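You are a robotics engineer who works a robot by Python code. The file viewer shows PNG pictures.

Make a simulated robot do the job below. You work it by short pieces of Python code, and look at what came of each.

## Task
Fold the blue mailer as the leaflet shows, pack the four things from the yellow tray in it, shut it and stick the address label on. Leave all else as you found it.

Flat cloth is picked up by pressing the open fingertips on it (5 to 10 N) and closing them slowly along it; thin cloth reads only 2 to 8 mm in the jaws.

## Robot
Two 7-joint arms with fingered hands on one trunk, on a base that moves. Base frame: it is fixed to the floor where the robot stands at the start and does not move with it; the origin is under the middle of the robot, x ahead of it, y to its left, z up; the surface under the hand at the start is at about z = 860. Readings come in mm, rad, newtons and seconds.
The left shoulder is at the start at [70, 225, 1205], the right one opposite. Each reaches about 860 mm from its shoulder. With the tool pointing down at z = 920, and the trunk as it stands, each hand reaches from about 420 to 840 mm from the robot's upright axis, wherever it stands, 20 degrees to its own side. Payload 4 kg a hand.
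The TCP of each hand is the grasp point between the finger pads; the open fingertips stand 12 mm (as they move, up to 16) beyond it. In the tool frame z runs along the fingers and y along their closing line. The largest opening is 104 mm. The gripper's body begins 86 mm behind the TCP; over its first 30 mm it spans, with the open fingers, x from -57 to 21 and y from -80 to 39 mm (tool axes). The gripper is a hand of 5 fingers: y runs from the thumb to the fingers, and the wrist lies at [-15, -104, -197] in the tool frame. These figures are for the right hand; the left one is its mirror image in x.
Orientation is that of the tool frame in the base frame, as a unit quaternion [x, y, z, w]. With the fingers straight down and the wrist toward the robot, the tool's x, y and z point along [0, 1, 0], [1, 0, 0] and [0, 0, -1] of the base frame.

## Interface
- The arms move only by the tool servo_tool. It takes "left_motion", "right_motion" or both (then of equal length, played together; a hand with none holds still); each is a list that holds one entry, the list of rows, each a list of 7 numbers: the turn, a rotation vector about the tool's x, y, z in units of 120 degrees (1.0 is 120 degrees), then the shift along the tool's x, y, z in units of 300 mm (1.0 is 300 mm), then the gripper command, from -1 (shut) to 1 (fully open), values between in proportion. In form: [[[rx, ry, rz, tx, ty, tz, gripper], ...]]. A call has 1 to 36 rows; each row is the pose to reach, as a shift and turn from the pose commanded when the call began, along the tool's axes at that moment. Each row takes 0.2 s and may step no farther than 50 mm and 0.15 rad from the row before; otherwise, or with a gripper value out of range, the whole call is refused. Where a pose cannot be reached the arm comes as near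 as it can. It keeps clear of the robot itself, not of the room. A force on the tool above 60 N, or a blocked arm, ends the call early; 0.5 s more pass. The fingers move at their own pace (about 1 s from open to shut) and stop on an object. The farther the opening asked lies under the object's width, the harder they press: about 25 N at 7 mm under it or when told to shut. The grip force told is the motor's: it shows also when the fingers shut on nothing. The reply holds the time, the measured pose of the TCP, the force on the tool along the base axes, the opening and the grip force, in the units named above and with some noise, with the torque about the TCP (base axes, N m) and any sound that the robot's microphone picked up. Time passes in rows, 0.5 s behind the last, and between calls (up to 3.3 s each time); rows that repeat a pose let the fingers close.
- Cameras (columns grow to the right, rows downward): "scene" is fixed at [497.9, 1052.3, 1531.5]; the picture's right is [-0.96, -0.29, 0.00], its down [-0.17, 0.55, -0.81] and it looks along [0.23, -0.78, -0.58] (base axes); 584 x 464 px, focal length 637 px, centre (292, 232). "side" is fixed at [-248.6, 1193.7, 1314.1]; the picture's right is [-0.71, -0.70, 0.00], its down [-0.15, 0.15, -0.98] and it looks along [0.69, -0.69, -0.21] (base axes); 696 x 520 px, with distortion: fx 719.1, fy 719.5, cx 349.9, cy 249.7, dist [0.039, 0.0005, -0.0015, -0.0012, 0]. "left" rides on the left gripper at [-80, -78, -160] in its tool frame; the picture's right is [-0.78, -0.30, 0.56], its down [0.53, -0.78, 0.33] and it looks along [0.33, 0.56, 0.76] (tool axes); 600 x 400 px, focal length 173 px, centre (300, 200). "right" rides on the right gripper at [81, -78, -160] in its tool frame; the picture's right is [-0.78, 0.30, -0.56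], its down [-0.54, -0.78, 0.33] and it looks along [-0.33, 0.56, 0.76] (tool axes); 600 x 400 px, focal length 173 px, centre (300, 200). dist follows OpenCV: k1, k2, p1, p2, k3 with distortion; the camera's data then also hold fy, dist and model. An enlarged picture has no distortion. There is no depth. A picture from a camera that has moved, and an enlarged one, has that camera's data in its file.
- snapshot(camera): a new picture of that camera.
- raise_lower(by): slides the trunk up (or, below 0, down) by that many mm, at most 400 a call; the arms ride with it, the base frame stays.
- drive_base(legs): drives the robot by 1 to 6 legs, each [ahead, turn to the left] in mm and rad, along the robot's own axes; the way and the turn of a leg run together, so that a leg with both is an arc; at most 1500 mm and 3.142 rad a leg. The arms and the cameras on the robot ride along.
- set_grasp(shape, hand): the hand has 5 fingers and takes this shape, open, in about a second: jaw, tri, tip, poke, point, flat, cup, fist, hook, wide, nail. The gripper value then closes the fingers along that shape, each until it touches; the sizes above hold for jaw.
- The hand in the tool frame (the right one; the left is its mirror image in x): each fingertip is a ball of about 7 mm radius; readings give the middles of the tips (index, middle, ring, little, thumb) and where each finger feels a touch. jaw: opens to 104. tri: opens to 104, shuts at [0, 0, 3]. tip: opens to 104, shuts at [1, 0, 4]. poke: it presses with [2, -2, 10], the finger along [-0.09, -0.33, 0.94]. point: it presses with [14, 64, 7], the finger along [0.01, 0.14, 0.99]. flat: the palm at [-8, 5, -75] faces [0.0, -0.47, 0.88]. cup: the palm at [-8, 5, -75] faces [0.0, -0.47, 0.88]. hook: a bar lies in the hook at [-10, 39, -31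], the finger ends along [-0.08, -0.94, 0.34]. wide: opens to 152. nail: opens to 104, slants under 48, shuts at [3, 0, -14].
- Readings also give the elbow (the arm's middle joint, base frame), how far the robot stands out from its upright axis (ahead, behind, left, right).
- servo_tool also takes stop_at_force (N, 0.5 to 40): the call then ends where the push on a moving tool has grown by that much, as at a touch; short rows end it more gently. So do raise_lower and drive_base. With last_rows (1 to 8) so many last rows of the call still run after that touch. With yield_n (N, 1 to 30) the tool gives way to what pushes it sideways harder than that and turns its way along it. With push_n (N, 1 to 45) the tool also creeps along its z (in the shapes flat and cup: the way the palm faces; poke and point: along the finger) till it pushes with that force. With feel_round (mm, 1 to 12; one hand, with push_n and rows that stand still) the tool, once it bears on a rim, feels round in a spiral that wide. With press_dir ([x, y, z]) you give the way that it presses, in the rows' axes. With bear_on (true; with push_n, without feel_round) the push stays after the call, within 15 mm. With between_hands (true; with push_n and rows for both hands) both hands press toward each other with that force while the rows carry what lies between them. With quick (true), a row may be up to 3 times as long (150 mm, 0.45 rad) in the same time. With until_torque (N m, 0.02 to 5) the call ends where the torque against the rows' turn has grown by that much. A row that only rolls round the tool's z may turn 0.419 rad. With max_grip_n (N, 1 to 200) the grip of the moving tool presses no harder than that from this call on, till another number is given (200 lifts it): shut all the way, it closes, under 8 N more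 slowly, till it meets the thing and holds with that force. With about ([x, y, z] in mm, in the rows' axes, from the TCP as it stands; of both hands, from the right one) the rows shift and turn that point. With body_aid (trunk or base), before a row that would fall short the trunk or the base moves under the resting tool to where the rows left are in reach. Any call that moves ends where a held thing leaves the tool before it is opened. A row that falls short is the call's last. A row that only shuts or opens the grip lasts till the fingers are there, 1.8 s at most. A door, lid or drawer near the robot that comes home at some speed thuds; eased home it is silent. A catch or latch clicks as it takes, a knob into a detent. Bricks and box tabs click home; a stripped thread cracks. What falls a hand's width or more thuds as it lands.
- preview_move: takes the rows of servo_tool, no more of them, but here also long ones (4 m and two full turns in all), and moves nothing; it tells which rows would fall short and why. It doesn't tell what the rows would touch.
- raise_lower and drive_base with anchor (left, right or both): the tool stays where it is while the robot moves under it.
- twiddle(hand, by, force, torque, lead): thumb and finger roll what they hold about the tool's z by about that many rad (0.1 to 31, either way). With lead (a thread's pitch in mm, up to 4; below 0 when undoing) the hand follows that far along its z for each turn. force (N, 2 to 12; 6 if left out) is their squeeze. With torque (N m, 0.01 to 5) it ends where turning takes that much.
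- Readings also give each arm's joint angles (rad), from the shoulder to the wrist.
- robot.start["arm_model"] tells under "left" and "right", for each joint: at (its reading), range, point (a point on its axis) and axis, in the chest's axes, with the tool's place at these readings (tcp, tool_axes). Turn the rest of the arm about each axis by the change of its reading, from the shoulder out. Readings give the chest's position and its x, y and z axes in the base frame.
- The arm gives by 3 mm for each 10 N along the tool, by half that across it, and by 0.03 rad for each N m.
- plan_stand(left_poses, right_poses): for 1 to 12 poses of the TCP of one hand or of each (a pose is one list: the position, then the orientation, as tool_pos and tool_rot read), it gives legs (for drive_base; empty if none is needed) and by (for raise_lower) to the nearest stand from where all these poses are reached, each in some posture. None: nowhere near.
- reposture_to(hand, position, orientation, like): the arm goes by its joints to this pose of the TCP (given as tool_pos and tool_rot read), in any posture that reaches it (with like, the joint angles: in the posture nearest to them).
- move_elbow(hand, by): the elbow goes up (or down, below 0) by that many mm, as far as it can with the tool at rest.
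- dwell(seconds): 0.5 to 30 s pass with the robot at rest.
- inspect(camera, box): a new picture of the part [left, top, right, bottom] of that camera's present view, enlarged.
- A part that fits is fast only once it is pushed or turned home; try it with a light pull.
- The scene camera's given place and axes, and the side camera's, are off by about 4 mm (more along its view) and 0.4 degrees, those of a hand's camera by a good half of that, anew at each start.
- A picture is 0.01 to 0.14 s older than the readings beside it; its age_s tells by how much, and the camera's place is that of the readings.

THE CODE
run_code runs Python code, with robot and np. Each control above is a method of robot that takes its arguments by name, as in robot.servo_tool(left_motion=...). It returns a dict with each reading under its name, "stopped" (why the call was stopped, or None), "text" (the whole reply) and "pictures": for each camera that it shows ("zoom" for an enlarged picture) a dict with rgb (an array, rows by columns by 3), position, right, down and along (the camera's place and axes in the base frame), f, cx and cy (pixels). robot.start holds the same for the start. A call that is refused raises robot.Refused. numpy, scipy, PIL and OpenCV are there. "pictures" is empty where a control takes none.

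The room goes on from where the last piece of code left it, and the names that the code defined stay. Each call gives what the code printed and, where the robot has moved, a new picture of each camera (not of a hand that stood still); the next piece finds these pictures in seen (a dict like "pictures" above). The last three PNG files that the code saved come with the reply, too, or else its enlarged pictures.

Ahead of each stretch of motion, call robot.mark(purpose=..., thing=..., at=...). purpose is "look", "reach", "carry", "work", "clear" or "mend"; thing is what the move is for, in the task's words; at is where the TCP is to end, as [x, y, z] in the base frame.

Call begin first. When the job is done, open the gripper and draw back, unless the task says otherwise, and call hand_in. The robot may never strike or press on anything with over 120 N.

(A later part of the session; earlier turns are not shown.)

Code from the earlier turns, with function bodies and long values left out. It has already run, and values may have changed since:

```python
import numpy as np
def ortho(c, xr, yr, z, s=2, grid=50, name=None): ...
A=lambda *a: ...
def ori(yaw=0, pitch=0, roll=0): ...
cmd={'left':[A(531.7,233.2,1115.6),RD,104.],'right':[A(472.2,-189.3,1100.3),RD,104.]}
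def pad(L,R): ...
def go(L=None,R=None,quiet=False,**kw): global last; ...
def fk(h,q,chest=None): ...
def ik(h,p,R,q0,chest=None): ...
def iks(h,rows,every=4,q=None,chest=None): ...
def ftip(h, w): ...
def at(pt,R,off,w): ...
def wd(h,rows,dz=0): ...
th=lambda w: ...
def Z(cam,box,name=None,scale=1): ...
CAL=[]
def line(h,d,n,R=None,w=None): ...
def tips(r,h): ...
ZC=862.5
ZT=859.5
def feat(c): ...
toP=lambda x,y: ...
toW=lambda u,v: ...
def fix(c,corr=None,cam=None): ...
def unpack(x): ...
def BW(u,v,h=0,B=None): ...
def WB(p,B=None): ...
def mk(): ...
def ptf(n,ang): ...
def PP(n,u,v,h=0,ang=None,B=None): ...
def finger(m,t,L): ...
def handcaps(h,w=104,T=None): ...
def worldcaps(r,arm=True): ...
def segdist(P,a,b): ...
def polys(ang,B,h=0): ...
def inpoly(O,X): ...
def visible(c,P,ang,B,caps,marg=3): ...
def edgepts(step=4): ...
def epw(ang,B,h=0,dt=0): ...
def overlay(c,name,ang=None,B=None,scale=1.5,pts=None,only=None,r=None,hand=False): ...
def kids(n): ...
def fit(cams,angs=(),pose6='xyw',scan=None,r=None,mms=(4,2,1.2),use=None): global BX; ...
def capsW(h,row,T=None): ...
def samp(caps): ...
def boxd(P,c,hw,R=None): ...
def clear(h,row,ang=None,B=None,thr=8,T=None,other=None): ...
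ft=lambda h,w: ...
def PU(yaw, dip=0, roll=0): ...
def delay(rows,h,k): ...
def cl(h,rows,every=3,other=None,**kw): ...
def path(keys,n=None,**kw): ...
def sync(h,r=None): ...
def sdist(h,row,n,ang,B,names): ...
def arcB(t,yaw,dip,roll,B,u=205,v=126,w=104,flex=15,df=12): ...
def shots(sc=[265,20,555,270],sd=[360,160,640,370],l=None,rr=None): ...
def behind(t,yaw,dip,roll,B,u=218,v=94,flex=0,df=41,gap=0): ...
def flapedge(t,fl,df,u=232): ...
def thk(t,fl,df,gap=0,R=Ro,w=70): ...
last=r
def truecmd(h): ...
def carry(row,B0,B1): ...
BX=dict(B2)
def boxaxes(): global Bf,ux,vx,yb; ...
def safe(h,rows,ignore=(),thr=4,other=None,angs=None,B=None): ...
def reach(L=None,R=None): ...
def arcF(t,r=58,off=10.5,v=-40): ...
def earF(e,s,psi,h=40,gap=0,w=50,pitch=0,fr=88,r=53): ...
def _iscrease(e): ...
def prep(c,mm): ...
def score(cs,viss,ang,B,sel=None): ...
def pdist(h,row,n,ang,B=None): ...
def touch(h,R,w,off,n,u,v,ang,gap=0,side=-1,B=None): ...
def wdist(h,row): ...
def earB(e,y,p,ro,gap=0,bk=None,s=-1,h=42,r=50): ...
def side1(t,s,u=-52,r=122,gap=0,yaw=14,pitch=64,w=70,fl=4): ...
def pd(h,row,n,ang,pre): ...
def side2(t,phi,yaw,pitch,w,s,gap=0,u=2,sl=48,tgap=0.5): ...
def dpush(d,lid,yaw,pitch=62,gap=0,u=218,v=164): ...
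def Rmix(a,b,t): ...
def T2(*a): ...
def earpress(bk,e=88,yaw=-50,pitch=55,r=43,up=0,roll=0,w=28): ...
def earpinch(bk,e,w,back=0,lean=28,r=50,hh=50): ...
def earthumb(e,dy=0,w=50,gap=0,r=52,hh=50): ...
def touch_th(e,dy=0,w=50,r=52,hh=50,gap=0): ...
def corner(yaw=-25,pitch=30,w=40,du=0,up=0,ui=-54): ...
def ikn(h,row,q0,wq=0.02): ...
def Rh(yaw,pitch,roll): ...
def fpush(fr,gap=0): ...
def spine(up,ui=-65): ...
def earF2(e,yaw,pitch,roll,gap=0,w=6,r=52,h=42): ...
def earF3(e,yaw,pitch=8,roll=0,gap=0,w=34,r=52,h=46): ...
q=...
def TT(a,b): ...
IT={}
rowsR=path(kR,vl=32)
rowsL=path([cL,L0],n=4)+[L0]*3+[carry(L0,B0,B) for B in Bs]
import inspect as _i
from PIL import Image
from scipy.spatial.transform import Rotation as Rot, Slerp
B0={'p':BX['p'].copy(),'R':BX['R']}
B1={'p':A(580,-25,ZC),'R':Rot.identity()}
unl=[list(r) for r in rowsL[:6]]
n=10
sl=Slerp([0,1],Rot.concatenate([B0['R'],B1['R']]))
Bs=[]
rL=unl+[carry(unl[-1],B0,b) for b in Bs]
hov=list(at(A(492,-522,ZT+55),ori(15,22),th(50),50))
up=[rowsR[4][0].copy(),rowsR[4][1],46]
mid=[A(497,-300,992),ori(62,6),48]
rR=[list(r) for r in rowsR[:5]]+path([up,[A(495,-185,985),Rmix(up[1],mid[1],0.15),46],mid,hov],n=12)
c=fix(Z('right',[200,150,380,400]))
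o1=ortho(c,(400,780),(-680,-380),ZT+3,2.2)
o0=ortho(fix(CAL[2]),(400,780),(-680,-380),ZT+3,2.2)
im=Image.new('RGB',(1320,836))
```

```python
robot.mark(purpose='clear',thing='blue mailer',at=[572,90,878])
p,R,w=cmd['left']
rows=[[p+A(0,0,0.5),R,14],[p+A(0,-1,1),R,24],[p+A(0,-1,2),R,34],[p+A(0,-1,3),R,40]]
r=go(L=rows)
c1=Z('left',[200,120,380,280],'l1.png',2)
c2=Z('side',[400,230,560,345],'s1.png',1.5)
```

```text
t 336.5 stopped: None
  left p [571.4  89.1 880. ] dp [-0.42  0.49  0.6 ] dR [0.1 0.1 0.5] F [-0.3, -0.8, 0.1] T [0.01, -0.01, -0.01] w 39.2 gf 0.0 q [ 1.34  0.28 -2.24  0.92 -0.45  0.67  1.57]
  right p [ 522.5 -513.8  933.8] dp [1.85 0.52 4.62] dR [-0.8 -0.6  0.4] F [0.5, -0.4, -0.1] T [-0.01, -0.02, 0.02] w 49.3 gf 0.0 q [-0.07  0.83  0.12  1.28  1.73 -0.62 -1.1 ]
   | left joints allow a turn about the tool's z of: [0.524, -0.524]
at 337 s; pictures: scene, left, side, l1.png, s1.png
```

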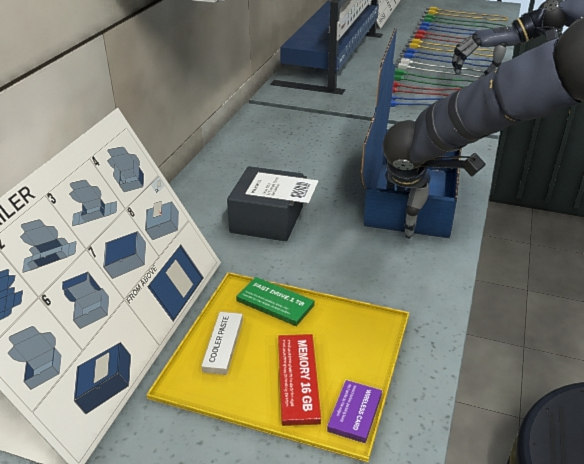

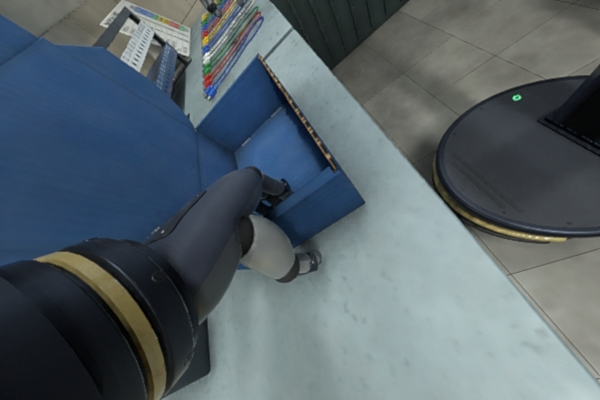

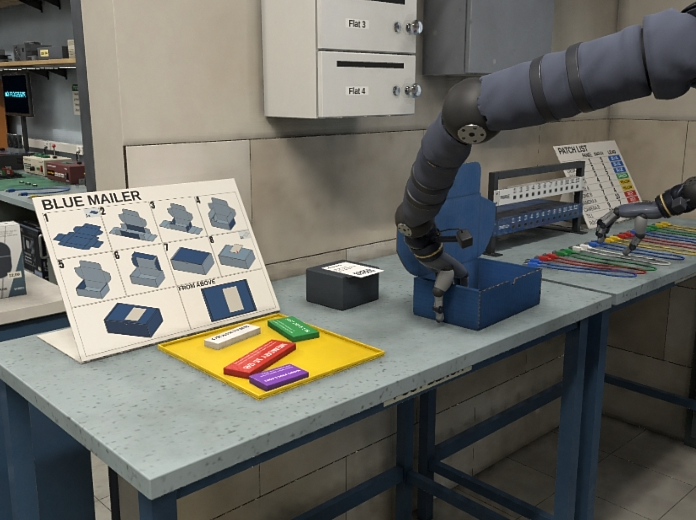

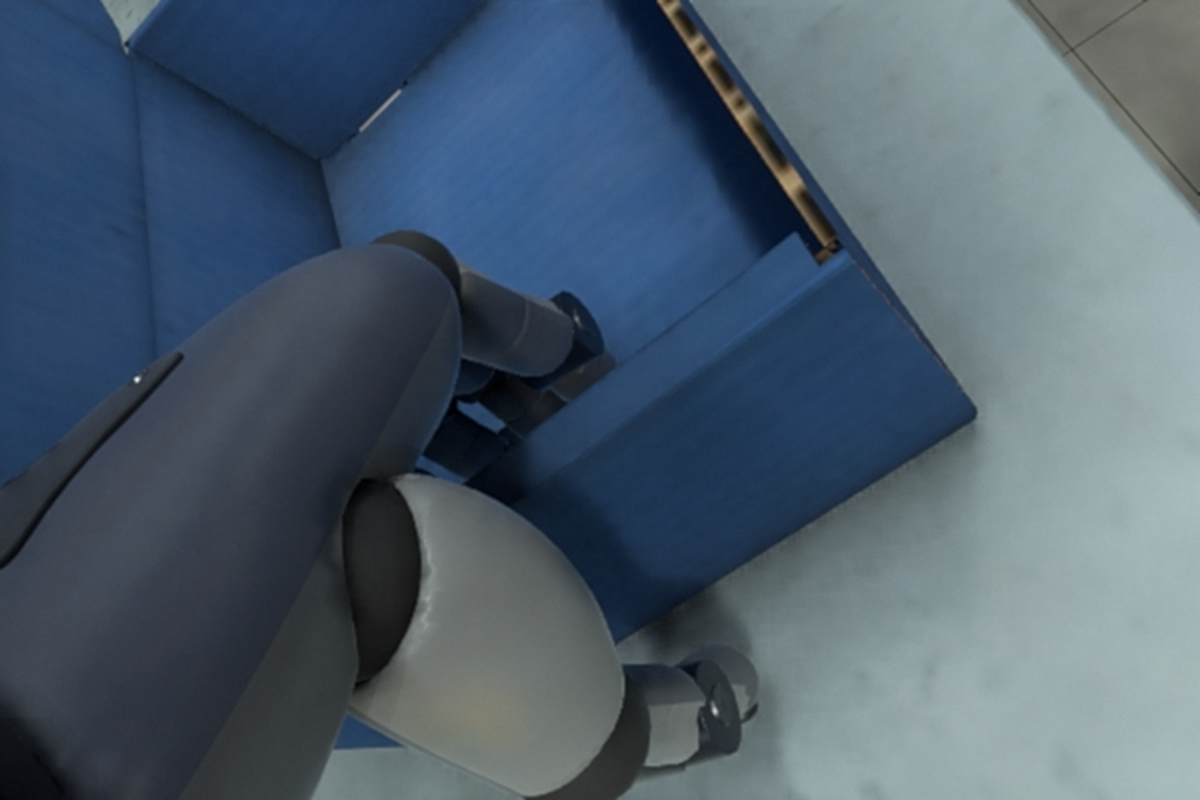

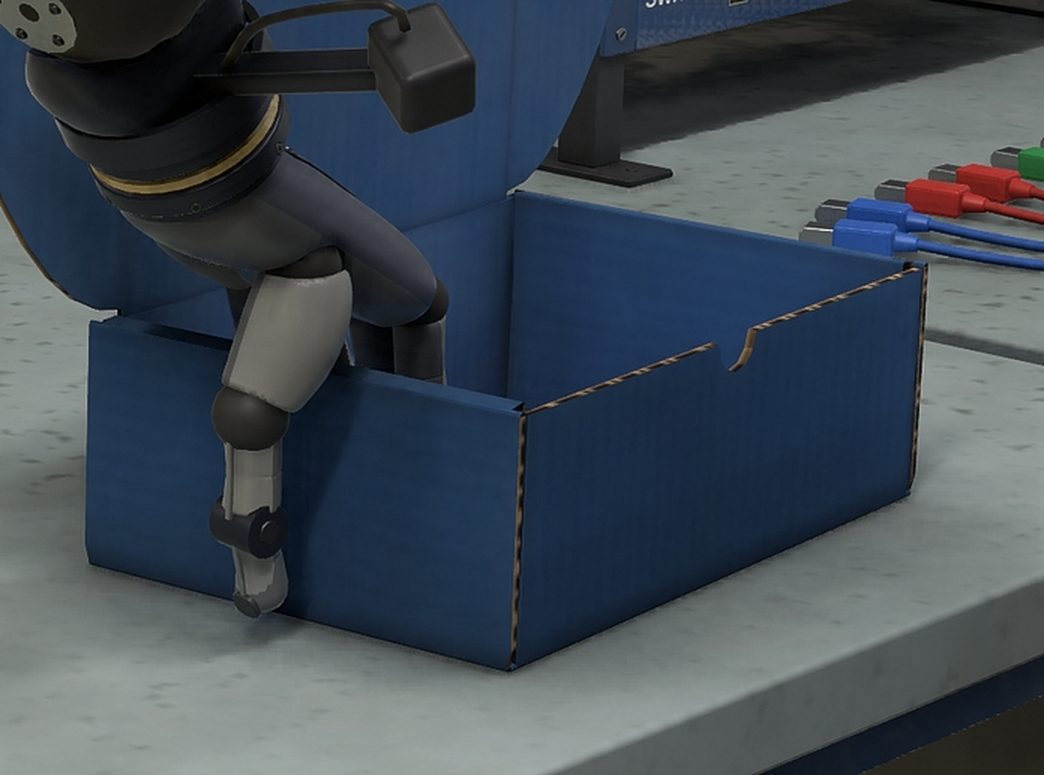

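```python
p,R,w=cmd['left']
print(IT)
k1=[p+A(-8,0,45),R,40]
k2=[p+A(-22,8,92),Rmix(R,ori(19.3,5),0.05),42]
k3=[A(535,250,990),ori(-45,0),60]
k4=[A(548,470,965),ori(19.3,5),76]
rL=path([cmd['left'],k1,k2,k3,k4],n=20)
Rc=ori(15,22)
dn=list(at(A(488,-527,ZT+7+10),Rc,th(50),50))
rR=[cmd['right']]*10+path([cmd['right'],dn],n=10)
print(len(rL),len(rR))
print(safe('left',rL,(),4))
for i in range(0,12): print(i,np.round(rL[i][0]),clear('left',rL[i],None,None,10))
print(reach(L=rL,R=rR))
```

```text
{'green': {'c': array([743.31, 346.3 , 875.74]), 'yaw': np.float64(-13.559545773029308), 'lx': np.float64(107.86637212069448), 'ly': np.float64(55.033513884707126)}, 'white': {'c': array([786.89, 451.82, 876.59]), 'yaw': np.float64(8.87675380844994), 'lx': np.float64(34.77304051572354), 'ly': np.float64(110.08838044861122)}, 'red': {'c': array([666.28, 482.21, 875.11]), 'yaw': np.float64(19.385620233044076), 'lx': np.float64(49.04477895419661), 'ly': np.float64(148.17884798669667)}, 'purple': {'c': array([580.39, 515.22, 875.49]), 'yaw': np.float64(-3.593165079683222), 'lx': np.float64(49.207474332535426), 'ly': np.float64(79.35527063067563)}, 'tray': {'c': array([694.69, 439.84, 869.48]), 'yaw': np.float64(-1.6285471990160005), 'lx': np.float64(298.22523594914634), 'ly': np.float64(268.18099096760767)}}
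20 20
True
0 [571.  89. 885.] {'base': ('mid3', 9.9), 'outL': ('th1', 8.8)}
1 [568.  89. 902.] {}
2 [562.  89. 930.] {}
3 [551.  95. 970.] {}
4 [546. 110. 977.] {}
5 [542. 136. 983.] {}
6 [538. 168. 986.] {}
7 [536. 203. 989.] {}
8 [535. 236. 990.] {}
9 [535. 264. 990.] {}
10 [535. 291. 989.] {}
11 [535. 317. 988.] {}
left hand would fall short: row 11, 12, 13, 14, 15, 16, 17, 18, 19, 20 (row 11: joint 3, 7 at its end (1 is at the shoulder); short by 16.0 mm and 0.087 rad; another posture of the arm reaches the last pose; with body_aid the robot looks for a place from which the rows are in reach)
False
at 337 s; pictures: scene, side
```

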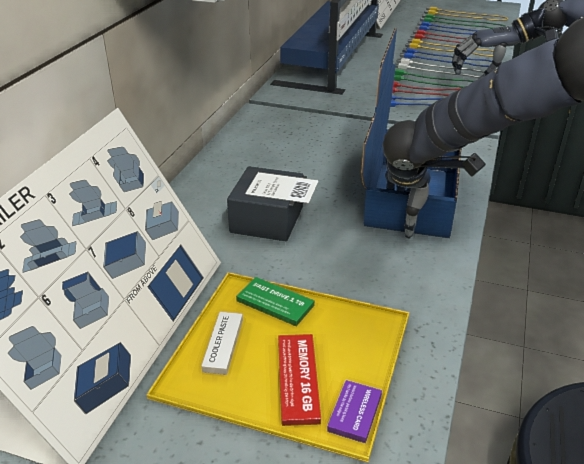

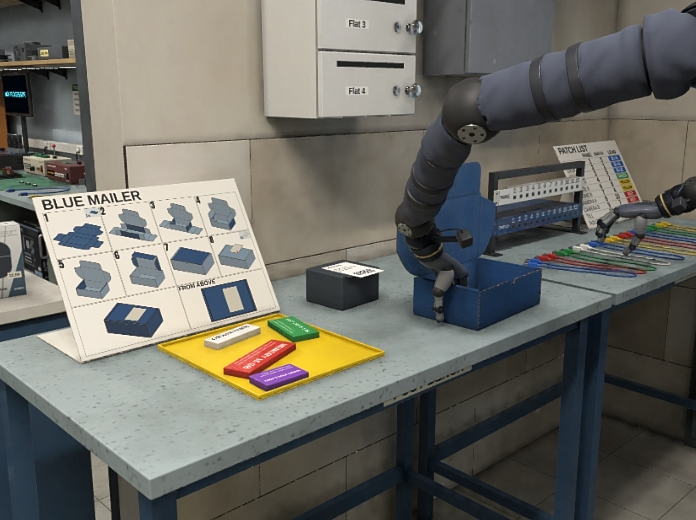

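```python
am=robot.start['arm_model']['left']
print([j['range'] for j in am['joints']] if 'joints' in am else am)
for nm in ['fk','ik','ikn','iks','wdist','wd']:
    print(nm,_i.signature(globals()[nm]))
q0=np.array(last['left_joint angles'])
print(q0)
print(iks('left',k4))
q=q0
for i,row in enumerate(rL):
    res=ikn('left',row,q); print(i,res); q=res[0] if isinstance(res,tuple) else res
```

```text
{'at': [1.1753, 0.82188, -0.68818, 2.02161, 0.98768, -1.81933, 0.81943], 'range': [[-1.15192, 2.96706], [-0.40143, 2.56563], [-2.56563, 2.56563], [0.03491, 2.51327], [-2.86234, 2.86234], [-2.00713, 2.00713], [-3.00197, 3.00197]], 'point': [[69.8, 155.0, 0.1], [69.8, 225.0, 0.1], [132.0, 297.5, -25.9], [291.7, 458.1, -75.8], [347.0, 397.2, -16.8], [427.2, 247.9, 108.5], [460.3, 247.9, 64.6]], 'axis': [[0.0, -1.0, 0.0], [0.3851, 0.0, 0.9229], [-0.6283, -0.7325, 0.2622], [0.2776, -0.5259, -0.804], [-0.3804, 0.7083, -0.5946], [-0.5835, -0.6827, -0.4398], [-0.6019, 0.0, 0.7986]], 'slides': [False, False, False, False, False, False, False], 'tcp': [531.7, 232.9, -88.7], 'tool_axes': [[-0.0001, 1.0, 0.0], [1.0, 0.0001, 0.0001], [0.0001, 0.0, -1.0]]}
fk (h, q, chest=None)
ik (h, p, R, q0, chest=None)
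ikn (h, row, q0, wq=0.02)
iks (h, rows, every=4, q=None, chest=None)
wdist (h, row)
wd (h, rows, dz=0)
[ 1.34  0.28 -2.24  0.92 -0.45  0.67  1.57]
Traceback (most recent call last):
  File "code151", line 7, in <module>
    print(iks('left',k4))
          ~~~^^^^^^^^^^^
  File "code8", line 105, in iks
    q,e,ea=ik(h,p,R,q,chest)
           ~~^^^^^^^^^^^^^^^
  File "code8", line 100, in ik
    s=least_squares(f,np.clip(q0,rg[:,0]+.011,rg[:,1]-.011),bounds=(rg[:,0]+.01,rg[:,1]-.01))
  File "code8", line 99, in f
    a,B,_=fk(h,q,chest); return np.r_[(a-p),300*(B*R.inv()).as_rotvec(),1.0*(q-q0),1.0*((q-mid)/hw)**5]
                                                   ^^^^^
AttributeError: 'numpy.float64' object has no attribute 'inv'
at 337 s; pictures: none, as the robot has not moved
```

```python
q=q0
for i,row in enumerate(rL):
    res=ikn('left',row,q); print(i,res); q=res[0] if isinstance(res,tuple) else res
qs=np.array(am['at'])
print('natural',ik('left',k4[0],k4[1],np.array([0.9,0.5,-0.7,1.0,0.9,-1.2,0.8])))
print('natural at k2',ik('left',k2[0],k2[1],np.array([0.9,0.5,-0.7,1.0,0.9,-1.2,0.8])))
```

```text
0 (array([ 1.35,  0.29, -2.24,  0.95, -0.45,  0.67,  1.57]), 0.001197637382437073, [array([  70.2 ,  155.5 , 1366.62]), array([  70.2 ,  225.5 , 1366.63]), array([ 162.77,  254.01, 1346.16]), array([ 380.56,  305.59, 1285.38]), array([ 455.94,  275.3 , 1224.98]), array([ 586.09,  182.62, 1087.52]), array([ 586.07,  151.87, 1041.94])])
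1 (array([ 1.41,  0.32, -2.26,  1.02, -0.46,  0.65,  1.61]), 0.0037371654085419296, [array([  70.2 ,  155.5 , 1366.62]), array([  70.2 ,  225.5 , 1366.63]), array([ 163.  ,  256.3 , 1351.15]), array([ 382.25,  313.56, 1301.77]), array([ 456.54,  280.37, 1241.53]), array([ 583.37,  182.62, 1104.49]), array([ 583.36,  151.87, 1058.91])])
2 (array([ 1.49,  0.35, -2.29,  1.14, -0.47,  0.62,  1.66]), 0.005325287224103358, [array([  70.2 ,  155.5 , 1366.62]), array([  70.2 ,  225.5 , 1366.63]), array([ 162.82,  259.69, 1359.34]), array([ 383.14,  325.42, 1328.88]), array([ 455.63,  287.95, 1268.97]), array([ 577.22,  182.83, 1132.64]), array([ 577.28,  152.07, 1087.06])])
3 (array([ 1.64,  0.42, -2.36,  1.35, -0.46,  0.51,  1.79]), 0.008849018338829697, [array([  70.2 ,  155.5 , 1366.62]), array([  70.2 ,  225.5 , 1366.63]), array([ 160.48,  265.7 , 1372.58]), array([ 377.78,  346.73, 1372.72]), array([ 446.05,  304.16, 1311.28]), array([ 556.5 ,  191.15, 1171.8 ]), array([ 559.33,  160.33, 1126.36])])
4 (array([ 1.69,  0.46, -2.42,  1.44, -0.45,  0.41,  1.86]), 0.0045204788777369765, [array([  70.2 ,  155.5 , 1366.62]), array([  70.2 ,  225.5 , 1366.63]), array([ 158.06,  269.87, 1377.27]), array([ 370.8 ,  361.6 , 1388.05]), array([ 436.52,  319.18, 1323.8 ]), array([ 540.97,  207.23, 1178.95]), array([ 547.11,  176.59, 1133.72])])
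5 (array([ 1.74,  0.53, -2.48,  1.53, -0.44,  0.32,  1.92]), 0.004232390601711991, [array([  70.2 ,  155.5 , 1366.62]), array([  70.2 ,  225.5 , 1366.63]), array([ 154.39,  275.48, 1381.32]), array([ 359.69,  381.5 , 1401.26]), array([ 423.62,  341.15, 1333.94]), array([ 524.25,  233.31, 1183.39]), array([ 534.29,  203.29, 1138.43])])
6 (array([ 1.78,  0.62, -2.52,  1.6 , -0.5 ,  0.23,  2.04]), 0.009417291782766426, [array([  70.2 ,  155.5 , 1366.62]), array([  70.2 ,  225.5 , 1366.63]), array([ 149.19,  282.75, 1383.47]), array([ 343.52,  406.86, 1408.41]), array([ 406.92,  368.84, 1339.25]), array([ 507.17,  264.39, 1186.08]), array([ 521.41,  235.61, 1141.45])])
7 (array([ 1.79,  0.73, -2.52,  1.65, -0.76,  0.19,  2.33]), 0.033154693376366076, [array([  70.2 ,  155.5 , 1366.62]), array([  70.2 ,  225.5 , 1366.63]), array([ 142.39,  291.24, 1382.96]), array([ 322.01,  435.96, 1407.08]), array([ 386.62,  399.54, 1338.18]), array([ 491.1 ,  295.85, 1187.33]), array([ 509.41,  268.93, 1143.02])])
8 (array([ 1.8 ,  0.82, -2.52,  1.69, -1.09,  0.16,  2.69]), 0.05221667302057411, [array([  70.2 ,  155.5 , 1366.62]), array([  70.2 ,  225.5 , 1366.63]), array([ 135.82,  298.02, 1382.03]), array([ 300.97,  459.32, 1404.23]), array([ 367.3 ,  425.06, 1335.86]), array([ 477.33,  323.61, 1187.46]), array([ 499.22,  299.  , 1143.44])])
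9 (array([ 1.8 ,  0.9 , -2.52,  1.7 , -1.32,  0.15,  2.95]), 1.3630084029064258, [array([  70.2 ,  155.5 , 1366.62]), array([  70.2 ,  225.5 , 1366.63]), array([ 130.45,  302.74, 1380.95]), array([ 283.66,  475.71, 1400.8 ]), array([ 352.04,  444.46, 1333.01]), array([ 468.35,  347.37, 1186.5 ]), array([ 492.95,  324.96, 1142.73])])
10 (array([ 1.8 ,  0.96, -2.52,  1.67, -1.28,  0.15,  2.95]), 5.957140953559614, [array([  70.2 ,  155.5 , 1366.62]), array([  70.2 ,  225.5 , 1366.63]), array([ 125.7 ,  306.45, 1379.61]), array([ 268.19,  488.66, 1396.38]), array([ 339.37,  462.73, 1329.24]), array([ 464.16,  374.77, 1183.93]), array([ 490.73,  353.98, 1140.52])])
11 (array([ 1.79,  1.01, -2.52,  1.64, -1.24,  0.15,  2.95]), 10.777736763860624, [array([  70.2 ,  155.5 , 1366.62]), array([  70.2 ,  225.5 , 1366.63]), array([ 121.41,  309.43, 1378.2 ]), array([ 254.15,  499.13, 1391.68]), array([ 327.51,  478.95, 1324.9 ]), array([ 459.51,  401.32, 1180.09]), array([ 488.05,  382.39, 1137.08])])
12 (array([ 1.78,  1.06, -2.52,  1.6 , -1.19,  0.13,  2.95]), 15.860159074449939, [array([  70.2 ,  155.5 , 1366.62]), array([  70.2 ,  225.5 , 1366.63]), array([ 117.81,  311.71, 1376.75]), array([ 242.23,  507.17, 1386.73]), array([ 317.03,  493.05, 1319.99]), array([ 454.61,  426.71, 1174.76]), array([ 485.09,  409.92, 1132.19])])
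13 (array([ 1.76,  1.09, -2.52,  1.56, -1.14,  0.11,  2.95]), 21.223426014826686, [array([  70.2 ,  155.5 , 1366.62]), array([  70.2 ,  225.5 , 1366.63]), array([ 115.09,  313.32, 1375.26]), array([ 233.06,  512.89, 1381.55]), array([ 308.44,  504.98, 1314.43]), array([ 449.67,  450.6 , 1167.74]), array([ 482.02,  436.27, 1125.65])])
14 (array([ 1.73,  1.11, -2.52,  1.51, -1.06,  0.07,  2.95]), 26.847377394459986, [array([  70.2 ,  155.5 , 1366.62]), array([  70.2 ,  225.5 , 1366.63]), array([ 113.37,  314.31, 1373.71]), array([ 227.07,  516.43, 1376.02]), array([ 302.13,  514.71, 1308.12]), array([ 444.86,  472.56, 1158.87]), array([ 478.96,  461.06, 1117.31])])
15 (array([ 1.7 ,  1.12, -2.52,  1.45, -0.98,  0.03,  2.95]), 32.63540033401949, [array([  70.2 ,  155.5 , 1366.62]), array([  70.2 ,  225.5 , 1366.63]), array([ 112.72,  314.74, 1372.02]), array([ 224.43,  517.97, 1369.96]), array([ 298.3 ,  522.19, 1300.87]), array([ 440.29,  492.09, 1148.04]), array([ 476.  ,  483.83, 1107.06])])
16 (array([ 1.76,  1.14, -2.52,  1.67,  0.42, -0.45,  1.64]), 0.06948228645970772, [array([  70.2 ,  155.5 , 1366.62]), array([  70.2 ,  225.5 , 1366.63]), array([ 110.68,  315.51, 1374.37]), array([ 218.62,  520.74, 1378.59]), array([ 290.91,  505.49, 1309.38]), array([ 424.37,  435.92, 1161.83]), array([ 460.02,  441.86, 1120.4 ])])
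17 (array([ 1.73,  1.14, -2.49,  1.64,  0.42, -0.49,  1.71]), 0.002183757437664747, [array([  70.2 ,  155.5 , 1366.62]), array([  70.2 ,  225.5 , 1366.63]), array([ 110.77,  315.58, 1372.96]), array([ 218.79,  520.81, 1373.86]), array([ 291.37,  507.17, 1304.62]), array([ 426.14,  440.66, 1156.85]), array([ 461.41,  450.05, 1115.73])])
18 (array([ 1.71,  1.14, -2.47,  1.62,  0.42, -0.52,  1.75]), 0.0012697173456763227, [array([  70.2 ,  155.5 , 1366.62]), array([  70.2 ,  225.5 , 1366.63]), array([ 111.14,  315.47, 1372.14]), array([ 219.93,  520.29, 1371.08]), array([ 292.59,  507.7 , 1301.72]), array([ 427.88,  443.26, 1153.52]), array([ 462.76,  454.72, 1112.59])])
19 (array([ 1.7 ,  1.14, -2.47,  1.62,  0.42, -0.53,  1.76]), 0.0004139823993050957, [array([  70.2 ,  155.5 , 1366.62]), array([  70.2 ,  225.5 , 1366.63]), array([ 111.32,  315.4 , 1371.87]), array([ 220.48,  520.02, 1370.16]), array([ 293.15,  507.8 , 1300.75]), array([ 428.59,  444.09, 1152.36]), array([ 463.31,  456.24, 1111.5 ])])
natural (array([ 0.36,  1.14, -0.67,  1.62,  0.55, -0.81,  0.95]), np.float64(0.0069638046895290065), np.float64(2.177419964345632e-05))
natural at k2 (array([ 0.78,  0.46, -0.86,  1.36,  1.3 , -1.26, -0.92]), np.float64(0.004878117708406593), np.float64(2.849051460408177e-05))
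at 337 s; pictures: none, as the robot has not moved
```

```python
k1=[p+A(-8,0,45),R,40]
k2=[p+A(-22,8,92),Rmix(R,ori(19.3,5),0.02),42]
k3=[A(535,215,992),ori(-72,-3),50]
rL=path([cmd['left'],k1,k2,k3],n=11)
q=q0
for row in rL: q=ikn('left',row,q)[0]
print(q)
k4=[A(548,470,975),ori(19.3,5),50]
qn=ik('left',k4[0],k4[1],np.array([0.9,0.5,-0.9,1.0,0.9,-1.2,0.8]))[0]
print(qn)
for t in np.linspace(0,1,11):
    a,B,pts=fk('left',q*(1-t)+qn*t)
    print(round(t,1),np.round(a),np.round(B.apply([0,0,1]),2),clear('left',[a,B,50],None,None,40))
rR=[cmd['right']]*1+path([cmd['right'],dn],n=10)
print(safe('left',rL,(),4),reach(L=rL,R=rR))
```

```text
[ 1.78  0.71 -2.48  1.53 -0.48  0.44  1.83]
[ 0.5   1.2  -0.85  1.64  0.57 -0.79  1.04]
0.0 [535. 215. 992.] [-0.02  0.05 -1.  ] {}
0.1 [552. 175. 993.] [ 0.06 -0.11 -0.99] {}
0.2 [ 573.  156. 1000.] [ 0.14 -0.23 -0.96] {'dustL': ('lit2', 21.2)}
0.3 [ 595.  158. 1006.] [ 0.22 -0.29 -0.93] {'dustL': ('ring1', 6.8)}
0.4 [ 614.  178. 1009.] [ 0.29 -0.29 -0.91] {'dustL': ('mid2', 6.0)}
0.5 [ 627.  215. 1008.] [ 0.34 -0.26 -0.9 ] {'dustL': ('idx2', 35.7)}
0.6 [ 631.  262. 1002.] [ 0.35 -0.2  -0.91] {}
0.7 [625. 315. 993.] [ 0.33 -0.13 -0.93] {}
0.8 [607. 370. 984.] [ 0.27 -0.07 -0.96] {}
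0.9 [581. 423. 977.] [ 0.19 -0.01 -0.98] {}
1.0 [548. 470. 975.] [ 0.08  0.03 -1.  ] {}
True True
at 337 s; pictures: scene, side
```

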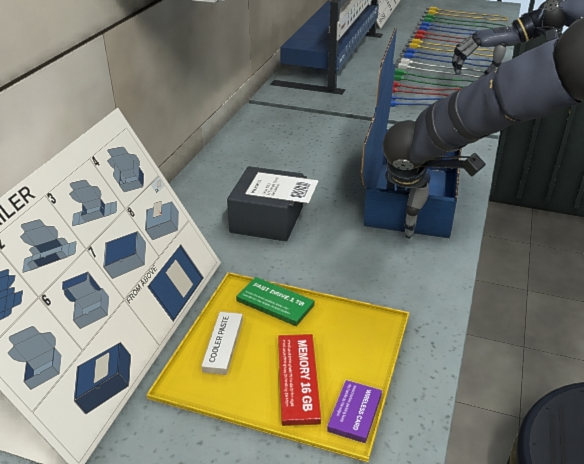

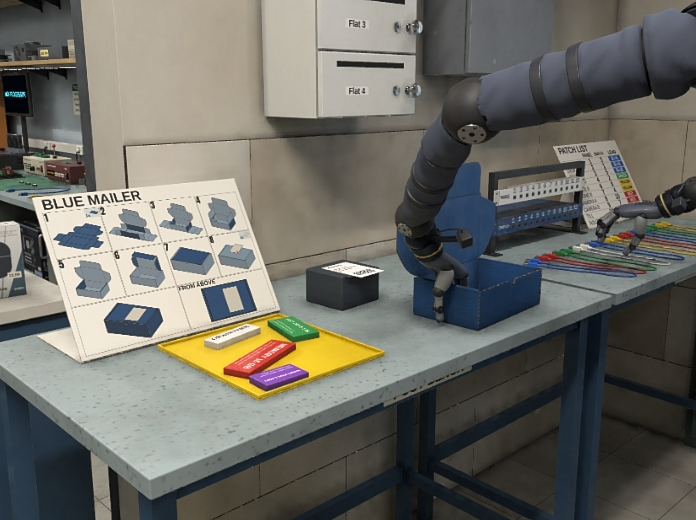

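```python
k3=[A(525,345,985),ori(-68,-8),56]
rL=path([cmd['left'],k1,k2,k3],n=14)
q=q0
for row in rL: q=ikn('left',row,q)[0]
print(q)
k4=[A(548,470,975),ori(19.3,5),56]
qn=ik('left',k4[0],k4[1],np.array([0.9,0.5,-0.9,1.0,0.9,-1.2,0.8]))[0]
for t in np.linspace(0,1,11):
    a,B,pts=fk('left',q*(1-t)+qn*t)
    print(round(t,1),np.round(a),np.round(B.apply([0,0,1]),2),clear('left',[a,B,50],None,None,80))
rR=[cmd['right']]*4+path([cmd['right'],dn],n=10)
print(safe('left',rL,(),4),reach(L=rL,R=rR))
```

```text
[ 1.79  0.91 -2.52  1.42 -0.56  0.61  1.75]
0.0 [525. 345. 985.] [-0.05  0.13 -0.99] {}
0.1 [551. 299. 983.] [ 0.05 -0.02 -1.  ] {}
0.2 [576. 272. 987.] [ 0.16 -0.12 -0.98] {}
0.3 [599. 262. 994.] [ 0.25 -0.18 -0.95] {'dustL': ('idx2', 79.7)}
0.4 [ 617.  270. 1000.] [ 0.32 -0.19 -0.93] {}
0.5 [ 628.  293. 1002.] [ 0.37 -0.17 -0.91] {}
0.6 [ 631.  325. 1000.] [ 0.38 -0.12 -0.92] {}
0.7 [624. 363. 995.] [ 0.35 -0.07 -0.93] {}
0.8 [607. 402. 987.] [ 0.29 -0.02 -0.96] {}
0.9 [581. 438. 980.] [ 0.2   0.02 -0.98] {}
1.0 [548. 470. 975.] [ 0.08  0.03 -1.  ] {}
True True
at 337 s; pictures: scene, side
```

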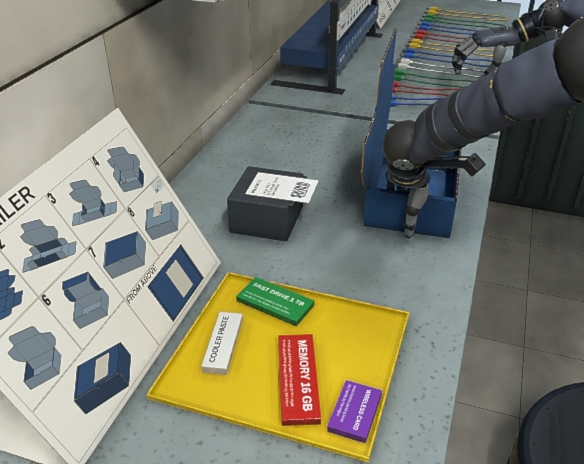

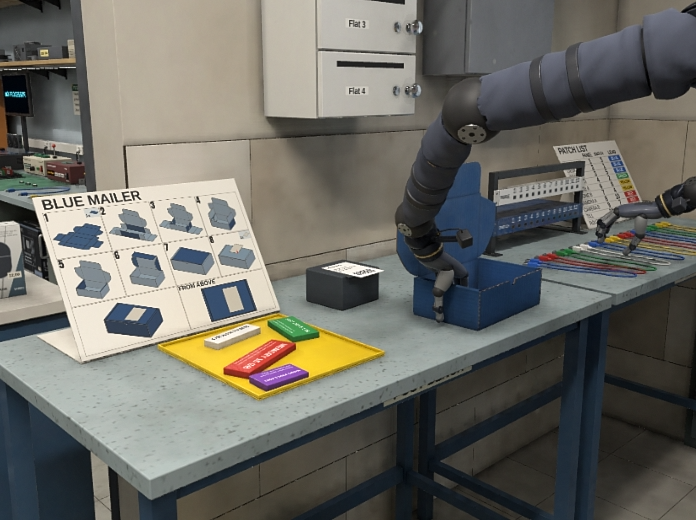

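```python
robot.mark(purpose='clear',thing='blue mailer',at=[525,345,985])
r=go(L=rL,R=rR)
print(tips(last,'right'))
c=fix(Z('right',[200,150,380,400]))
o1=ortho(c,(400,780),(-680,-380),ZT+3,2.2)
c=fix(Z('scene',[360,30,510,150]))
o2=ortho(c,(400,780),(-680,-380),ZT+3,2.2)
im=Image.new('RGB',(1320,836)); im.paste(o2,(0,0)); im.paste(o1,(660,0)); im.save('cmp.png')
```

```text
t 339.8 stopped: None
  left p [525.8 346.2 988.4] dp [0.8 1.2 3.4] dR [0.2 0.1 0.3] F [-0.2, 0.1, 0.2] T [0.02, 0.02, -0.01] w 55.3 gf 0.2 q [ 1.61  1.02 -2.19  1.43 -0.9   0.72  1.96]
  right p [ 519.1 -518.9  895.6] dp [2.45 0.42 4.42] dR [-0.8 -0.6  0.4] F [-0.3, 0.7, -0.7] T [0.0, -0.03, -0.03] w 49.3 gf 0.1 q [-0.01  0.74  0.13  1.14  1.77 -0.67 -1.28]
   | left joints allow a turn about the tool's z of: [5.411, -0.349]
   | right joints allow a turn about the tool's z of: [0.175, -1.222]
[[ 546.33 -505.14  904.01]
 [ 551.57 -520.39  904.48]
 [ 555.77 -537.43  908.04]
 [ 556.28 -552.53  920.25]
 [ 490.54 -527.66  879.88]]
at 340 s; pictures: scene, right, left, side, cmp.png
```

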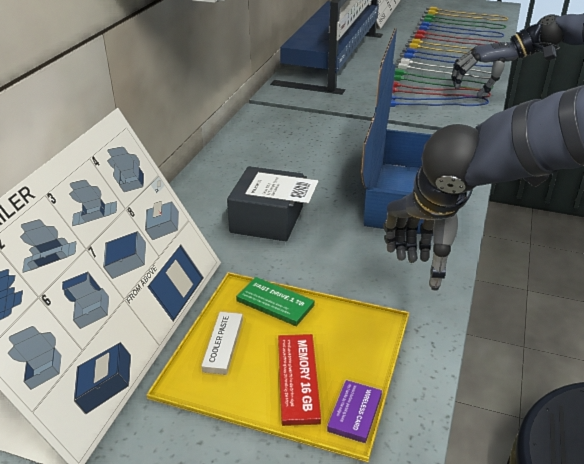

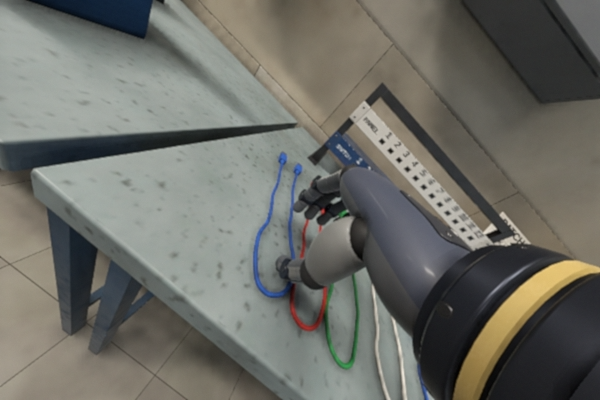

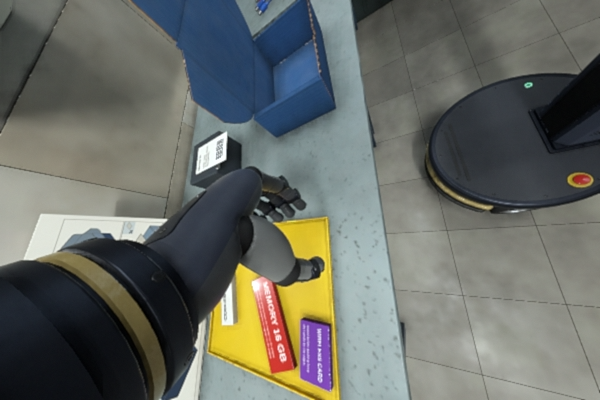

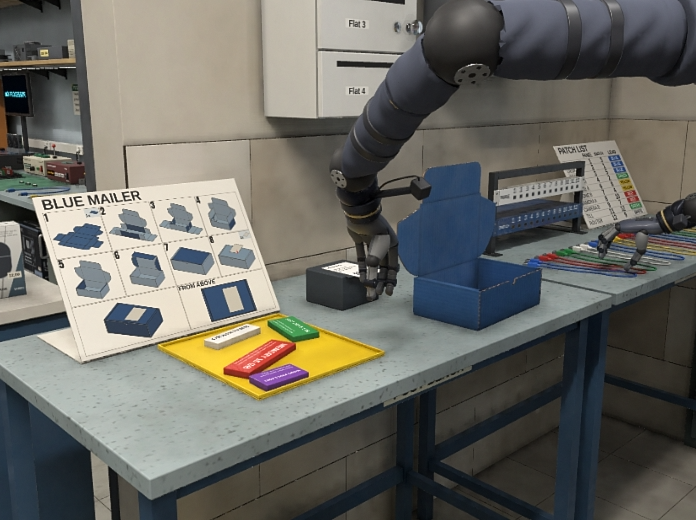

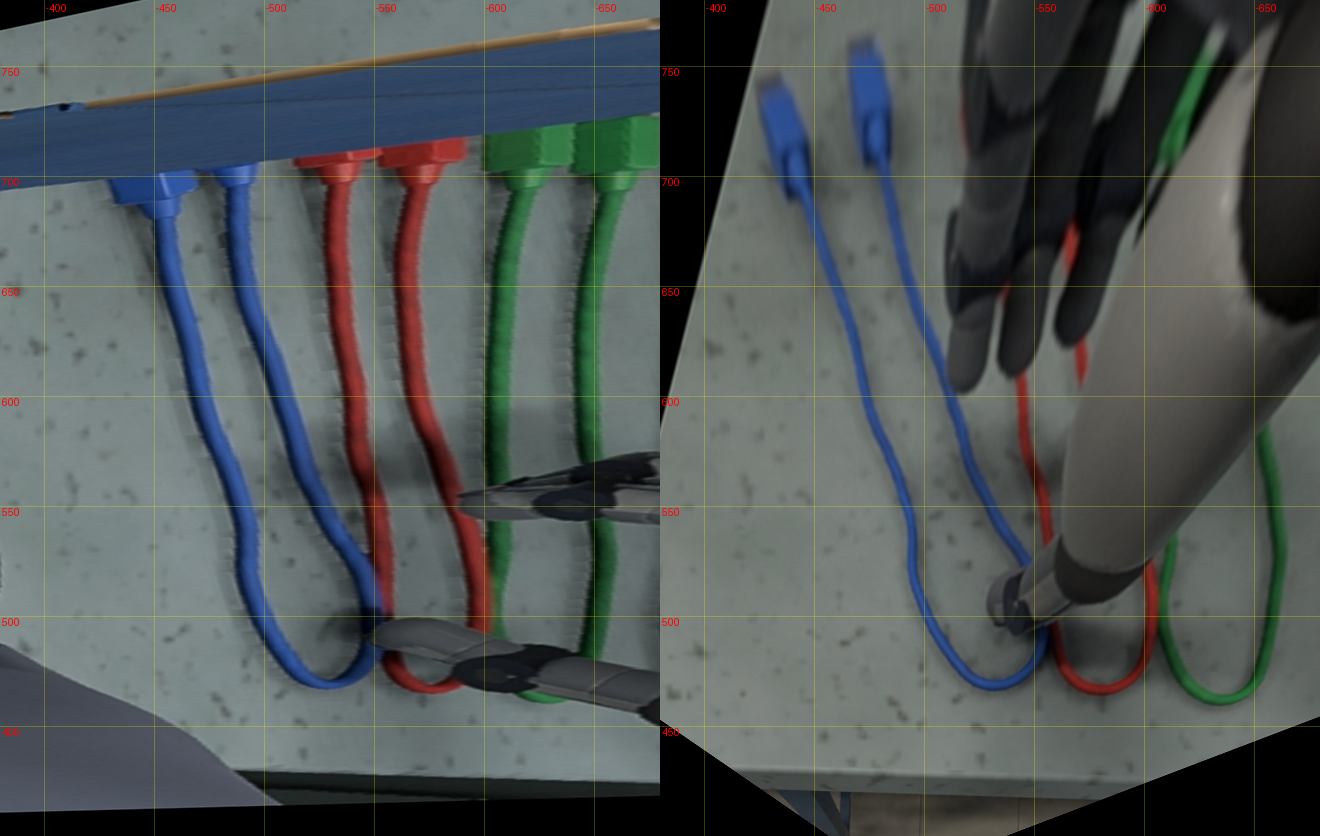

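```python
sync('right'); sync('left')
p,R,w=cmd['right']; w=50
tz=tips(last,'right')[4]
dz=(ZT+7+1.2)-tz[2]
a=[p+A(0,0,dz*0.6),R,w]; b=[p+A(0,3,dz),R,w]
e=[p+A(-2,99,dz),R,w]
rows=[a,b]+path([b,e],n=10)
robot.mark(purpose='mend',thing='blue cable on the next bench',at=list(np.round(e[0])))
if reach(R=rows): r=go(R=rows)
print(tips(last,'right'))
c=fix(Z('right',[200,150,380,400]))
o1=ortho(c,(400,780),(-680,-380),ZT+3,2.2)
im=Image.new('RGB',(1320,836)); im.paste(o0,(0,0)); im.paste(o1,(660,0)); im.save('cmp.png')
```

```text
t 342.4 stopped: None
  left p [525.9 345.9 988.4] dp [ 0.1 -0.3  0. ] dR [ 0.1 -0.1 -0.2] F [-0.6, -0.1, -0.9] T [-0.01, -0.01, 0.03] w 55.3 gf 0.1 q [ 1.61  1.02 -2.19  1.43 -0.9   0.72  1.96]
  right p [ 517.7 -420.1  885.8] dp [ 0.6  -0.2   2.38] dR [-0.1 -0.1 -0.1] F [0.6, -1.6, 3.4] T [-0.07, 0.05, 0.0] w 49.4 gf 0.1 q [-0.12  0.72 -0.02  1.43  1.49 -0.42 -0.91]
   | right joints allow a turn about the tool's z of: [0.0, -2.793]
[[ 544.95 -406.38  894.23]
 [ 550.16 -421.64  894.72]
 [ 554.32 -438.68  898.3 ]
 [ 554.79 -453.77  910.53]
 [ 490.03 -429.71  870.65]]
at 342 s; pictures: scene, right, side, cmp.png
```

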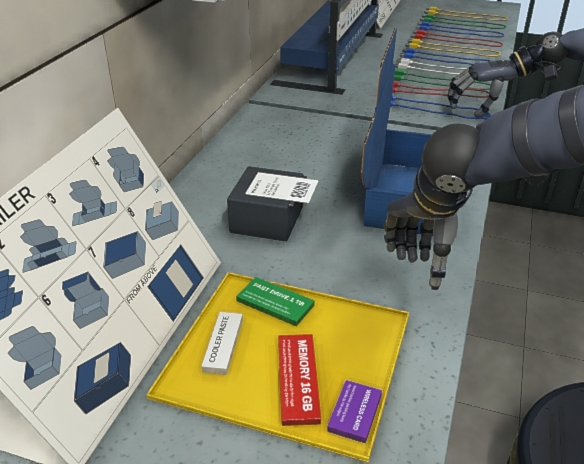

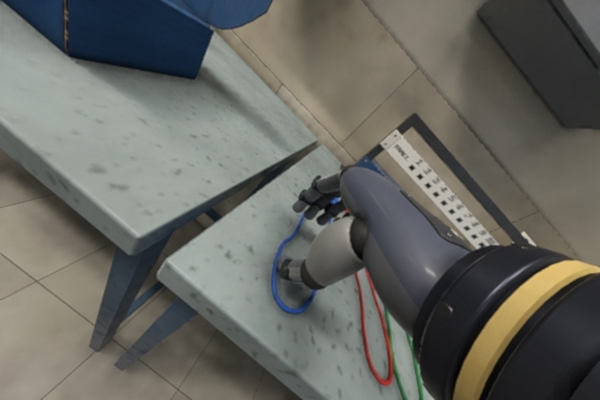

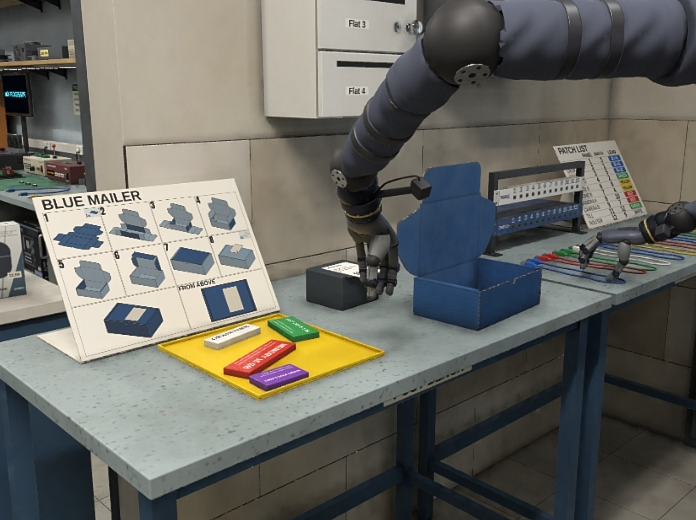

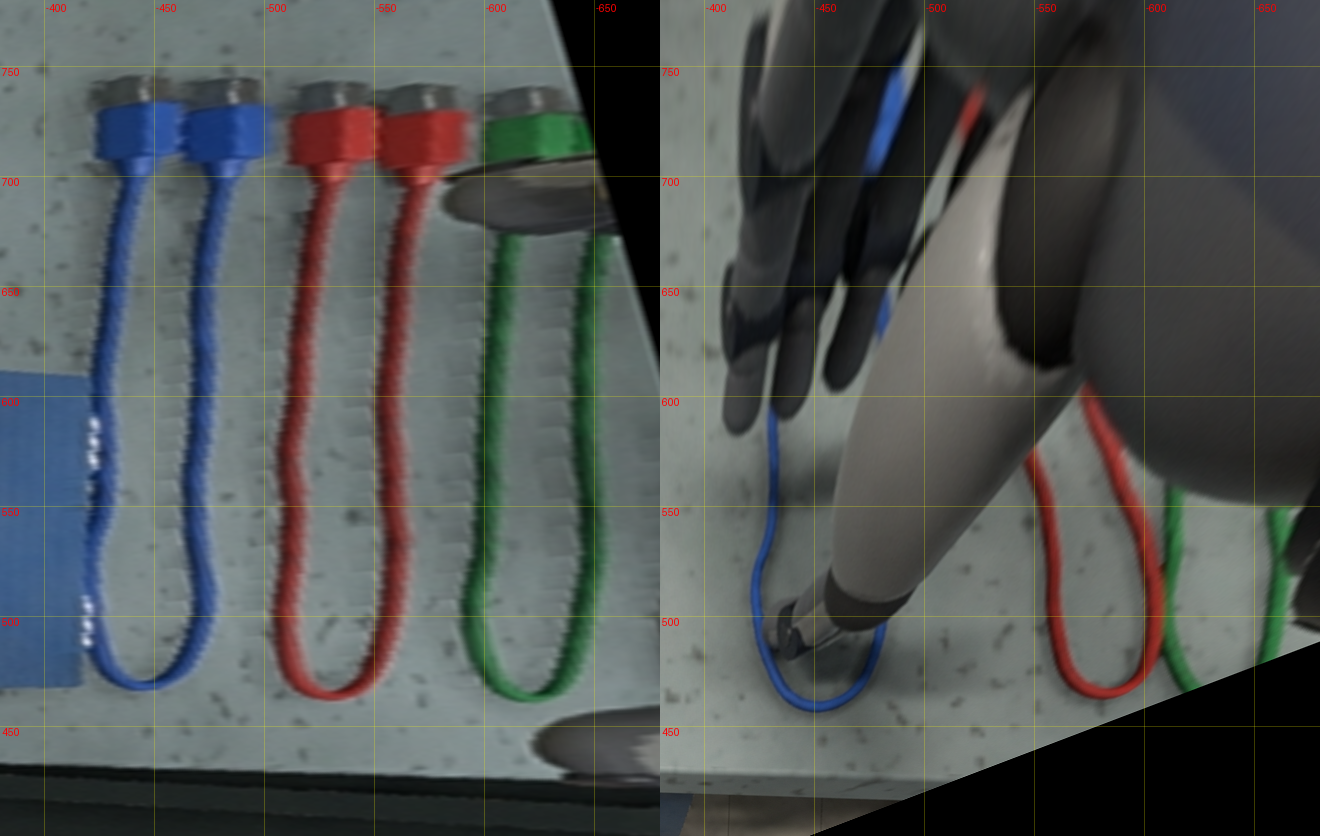

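```python
p,R,w=cmd['right']
toff=tips(last,'right')[4]-np.array(last['right_tool_pos'])
def T_(x,y,z): return [A(x,y,z)-toff,R,w]
rows=path([cmd['right'],T_(490,-434,888),T_(489,-500,902),T_(488,-574,890),T_(488,-580,873)],n=12)+path([T_(488,-580,873),T_(488,-572,872.6),T_(487,-513,872.6)],n=8)
for r_ in rows: print(np.round(r_[0]+toff,1))
robot.mark(purpose='mend',thing='red cable on the next bench',at=list(np.round(rows[-1][0])))
if reach(R=rows): r=go(R=rows)
print(tips(last,'right'))
c=fix(Z('right',[200,150,380,400]))
o1=ortho(c,(400,780),(-680,-380),ZT+3,2.2)
im=Image.new('RGB',(1320,836)); im.paste(o0,(0,0)); im.paste(o1,(660,0)); im.save('cmp.png')
```

```text
[ 489.6 -429.9  873.3]
[ 490.  -433.   886.3]
[ 489.9 -442.8  893.3]
[ 489.6 -461.1  898.2]
[ 489.3 -482.7  901.2]
[ 489.  -502.6  902. ]
[ 488.7 -523.   901.1]
[ 488.3 -544.1  898.7]
[ 488.1 -562.4  894.9]
[ 488.  -574.5  889.6]
[ 488.  -579.   877.9]
[ 488. -580.  873.]
[ 488.  -576.5  872.8]
[ 488.  -566.9  872.6]
[ 487.9 -556.7  872.6]
[ 487.8 -546.5  872.6]
[ 487.6 -536.3  872.6]
[ 487.4 -526.1  872.6]
[ 487.1 -516.5  872.6]
[ 487.  -513.   872.6]
t 346.8 stopped: None
  left p [526.  345.8 988.3] dp [ 0.2 -0.4 -0.1] dR [ 0.1 -0.1 -0.2] F [0.6, 0.3, 0.4] T [-0.02, -0.01, 0.0] w 55.3 gf 0.0 q [ 1.61  1.02 -2.19  1.43 -0.9   0.72  1.96]
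  right p [ 515.5 -503.9  888.6] dp [ 0.83 -0.51  0.85] dR [ 0.1 -0.1  0. ] F [-0.9, 0.2, 0.3] T [-0.01, 0.01, 0.01] w 49.4 gf 0.2 q [-0.04  0.73  0.12  1.19  1.76 -0.63 -1.26]
   | right joints allow a turn about the tool's z of: [0.175, -1.92]
[[ 542.72 -490.14  897.06]
 [ 547.96 -505.39  897.51]
 [ 552.16 -522.44  901.05]
 [ 552.66 -537.56  913.25]
 [ 487.36 -511.9   873.5 ]]
at 347 s; pictures: scene, right, side, cmp.png
```

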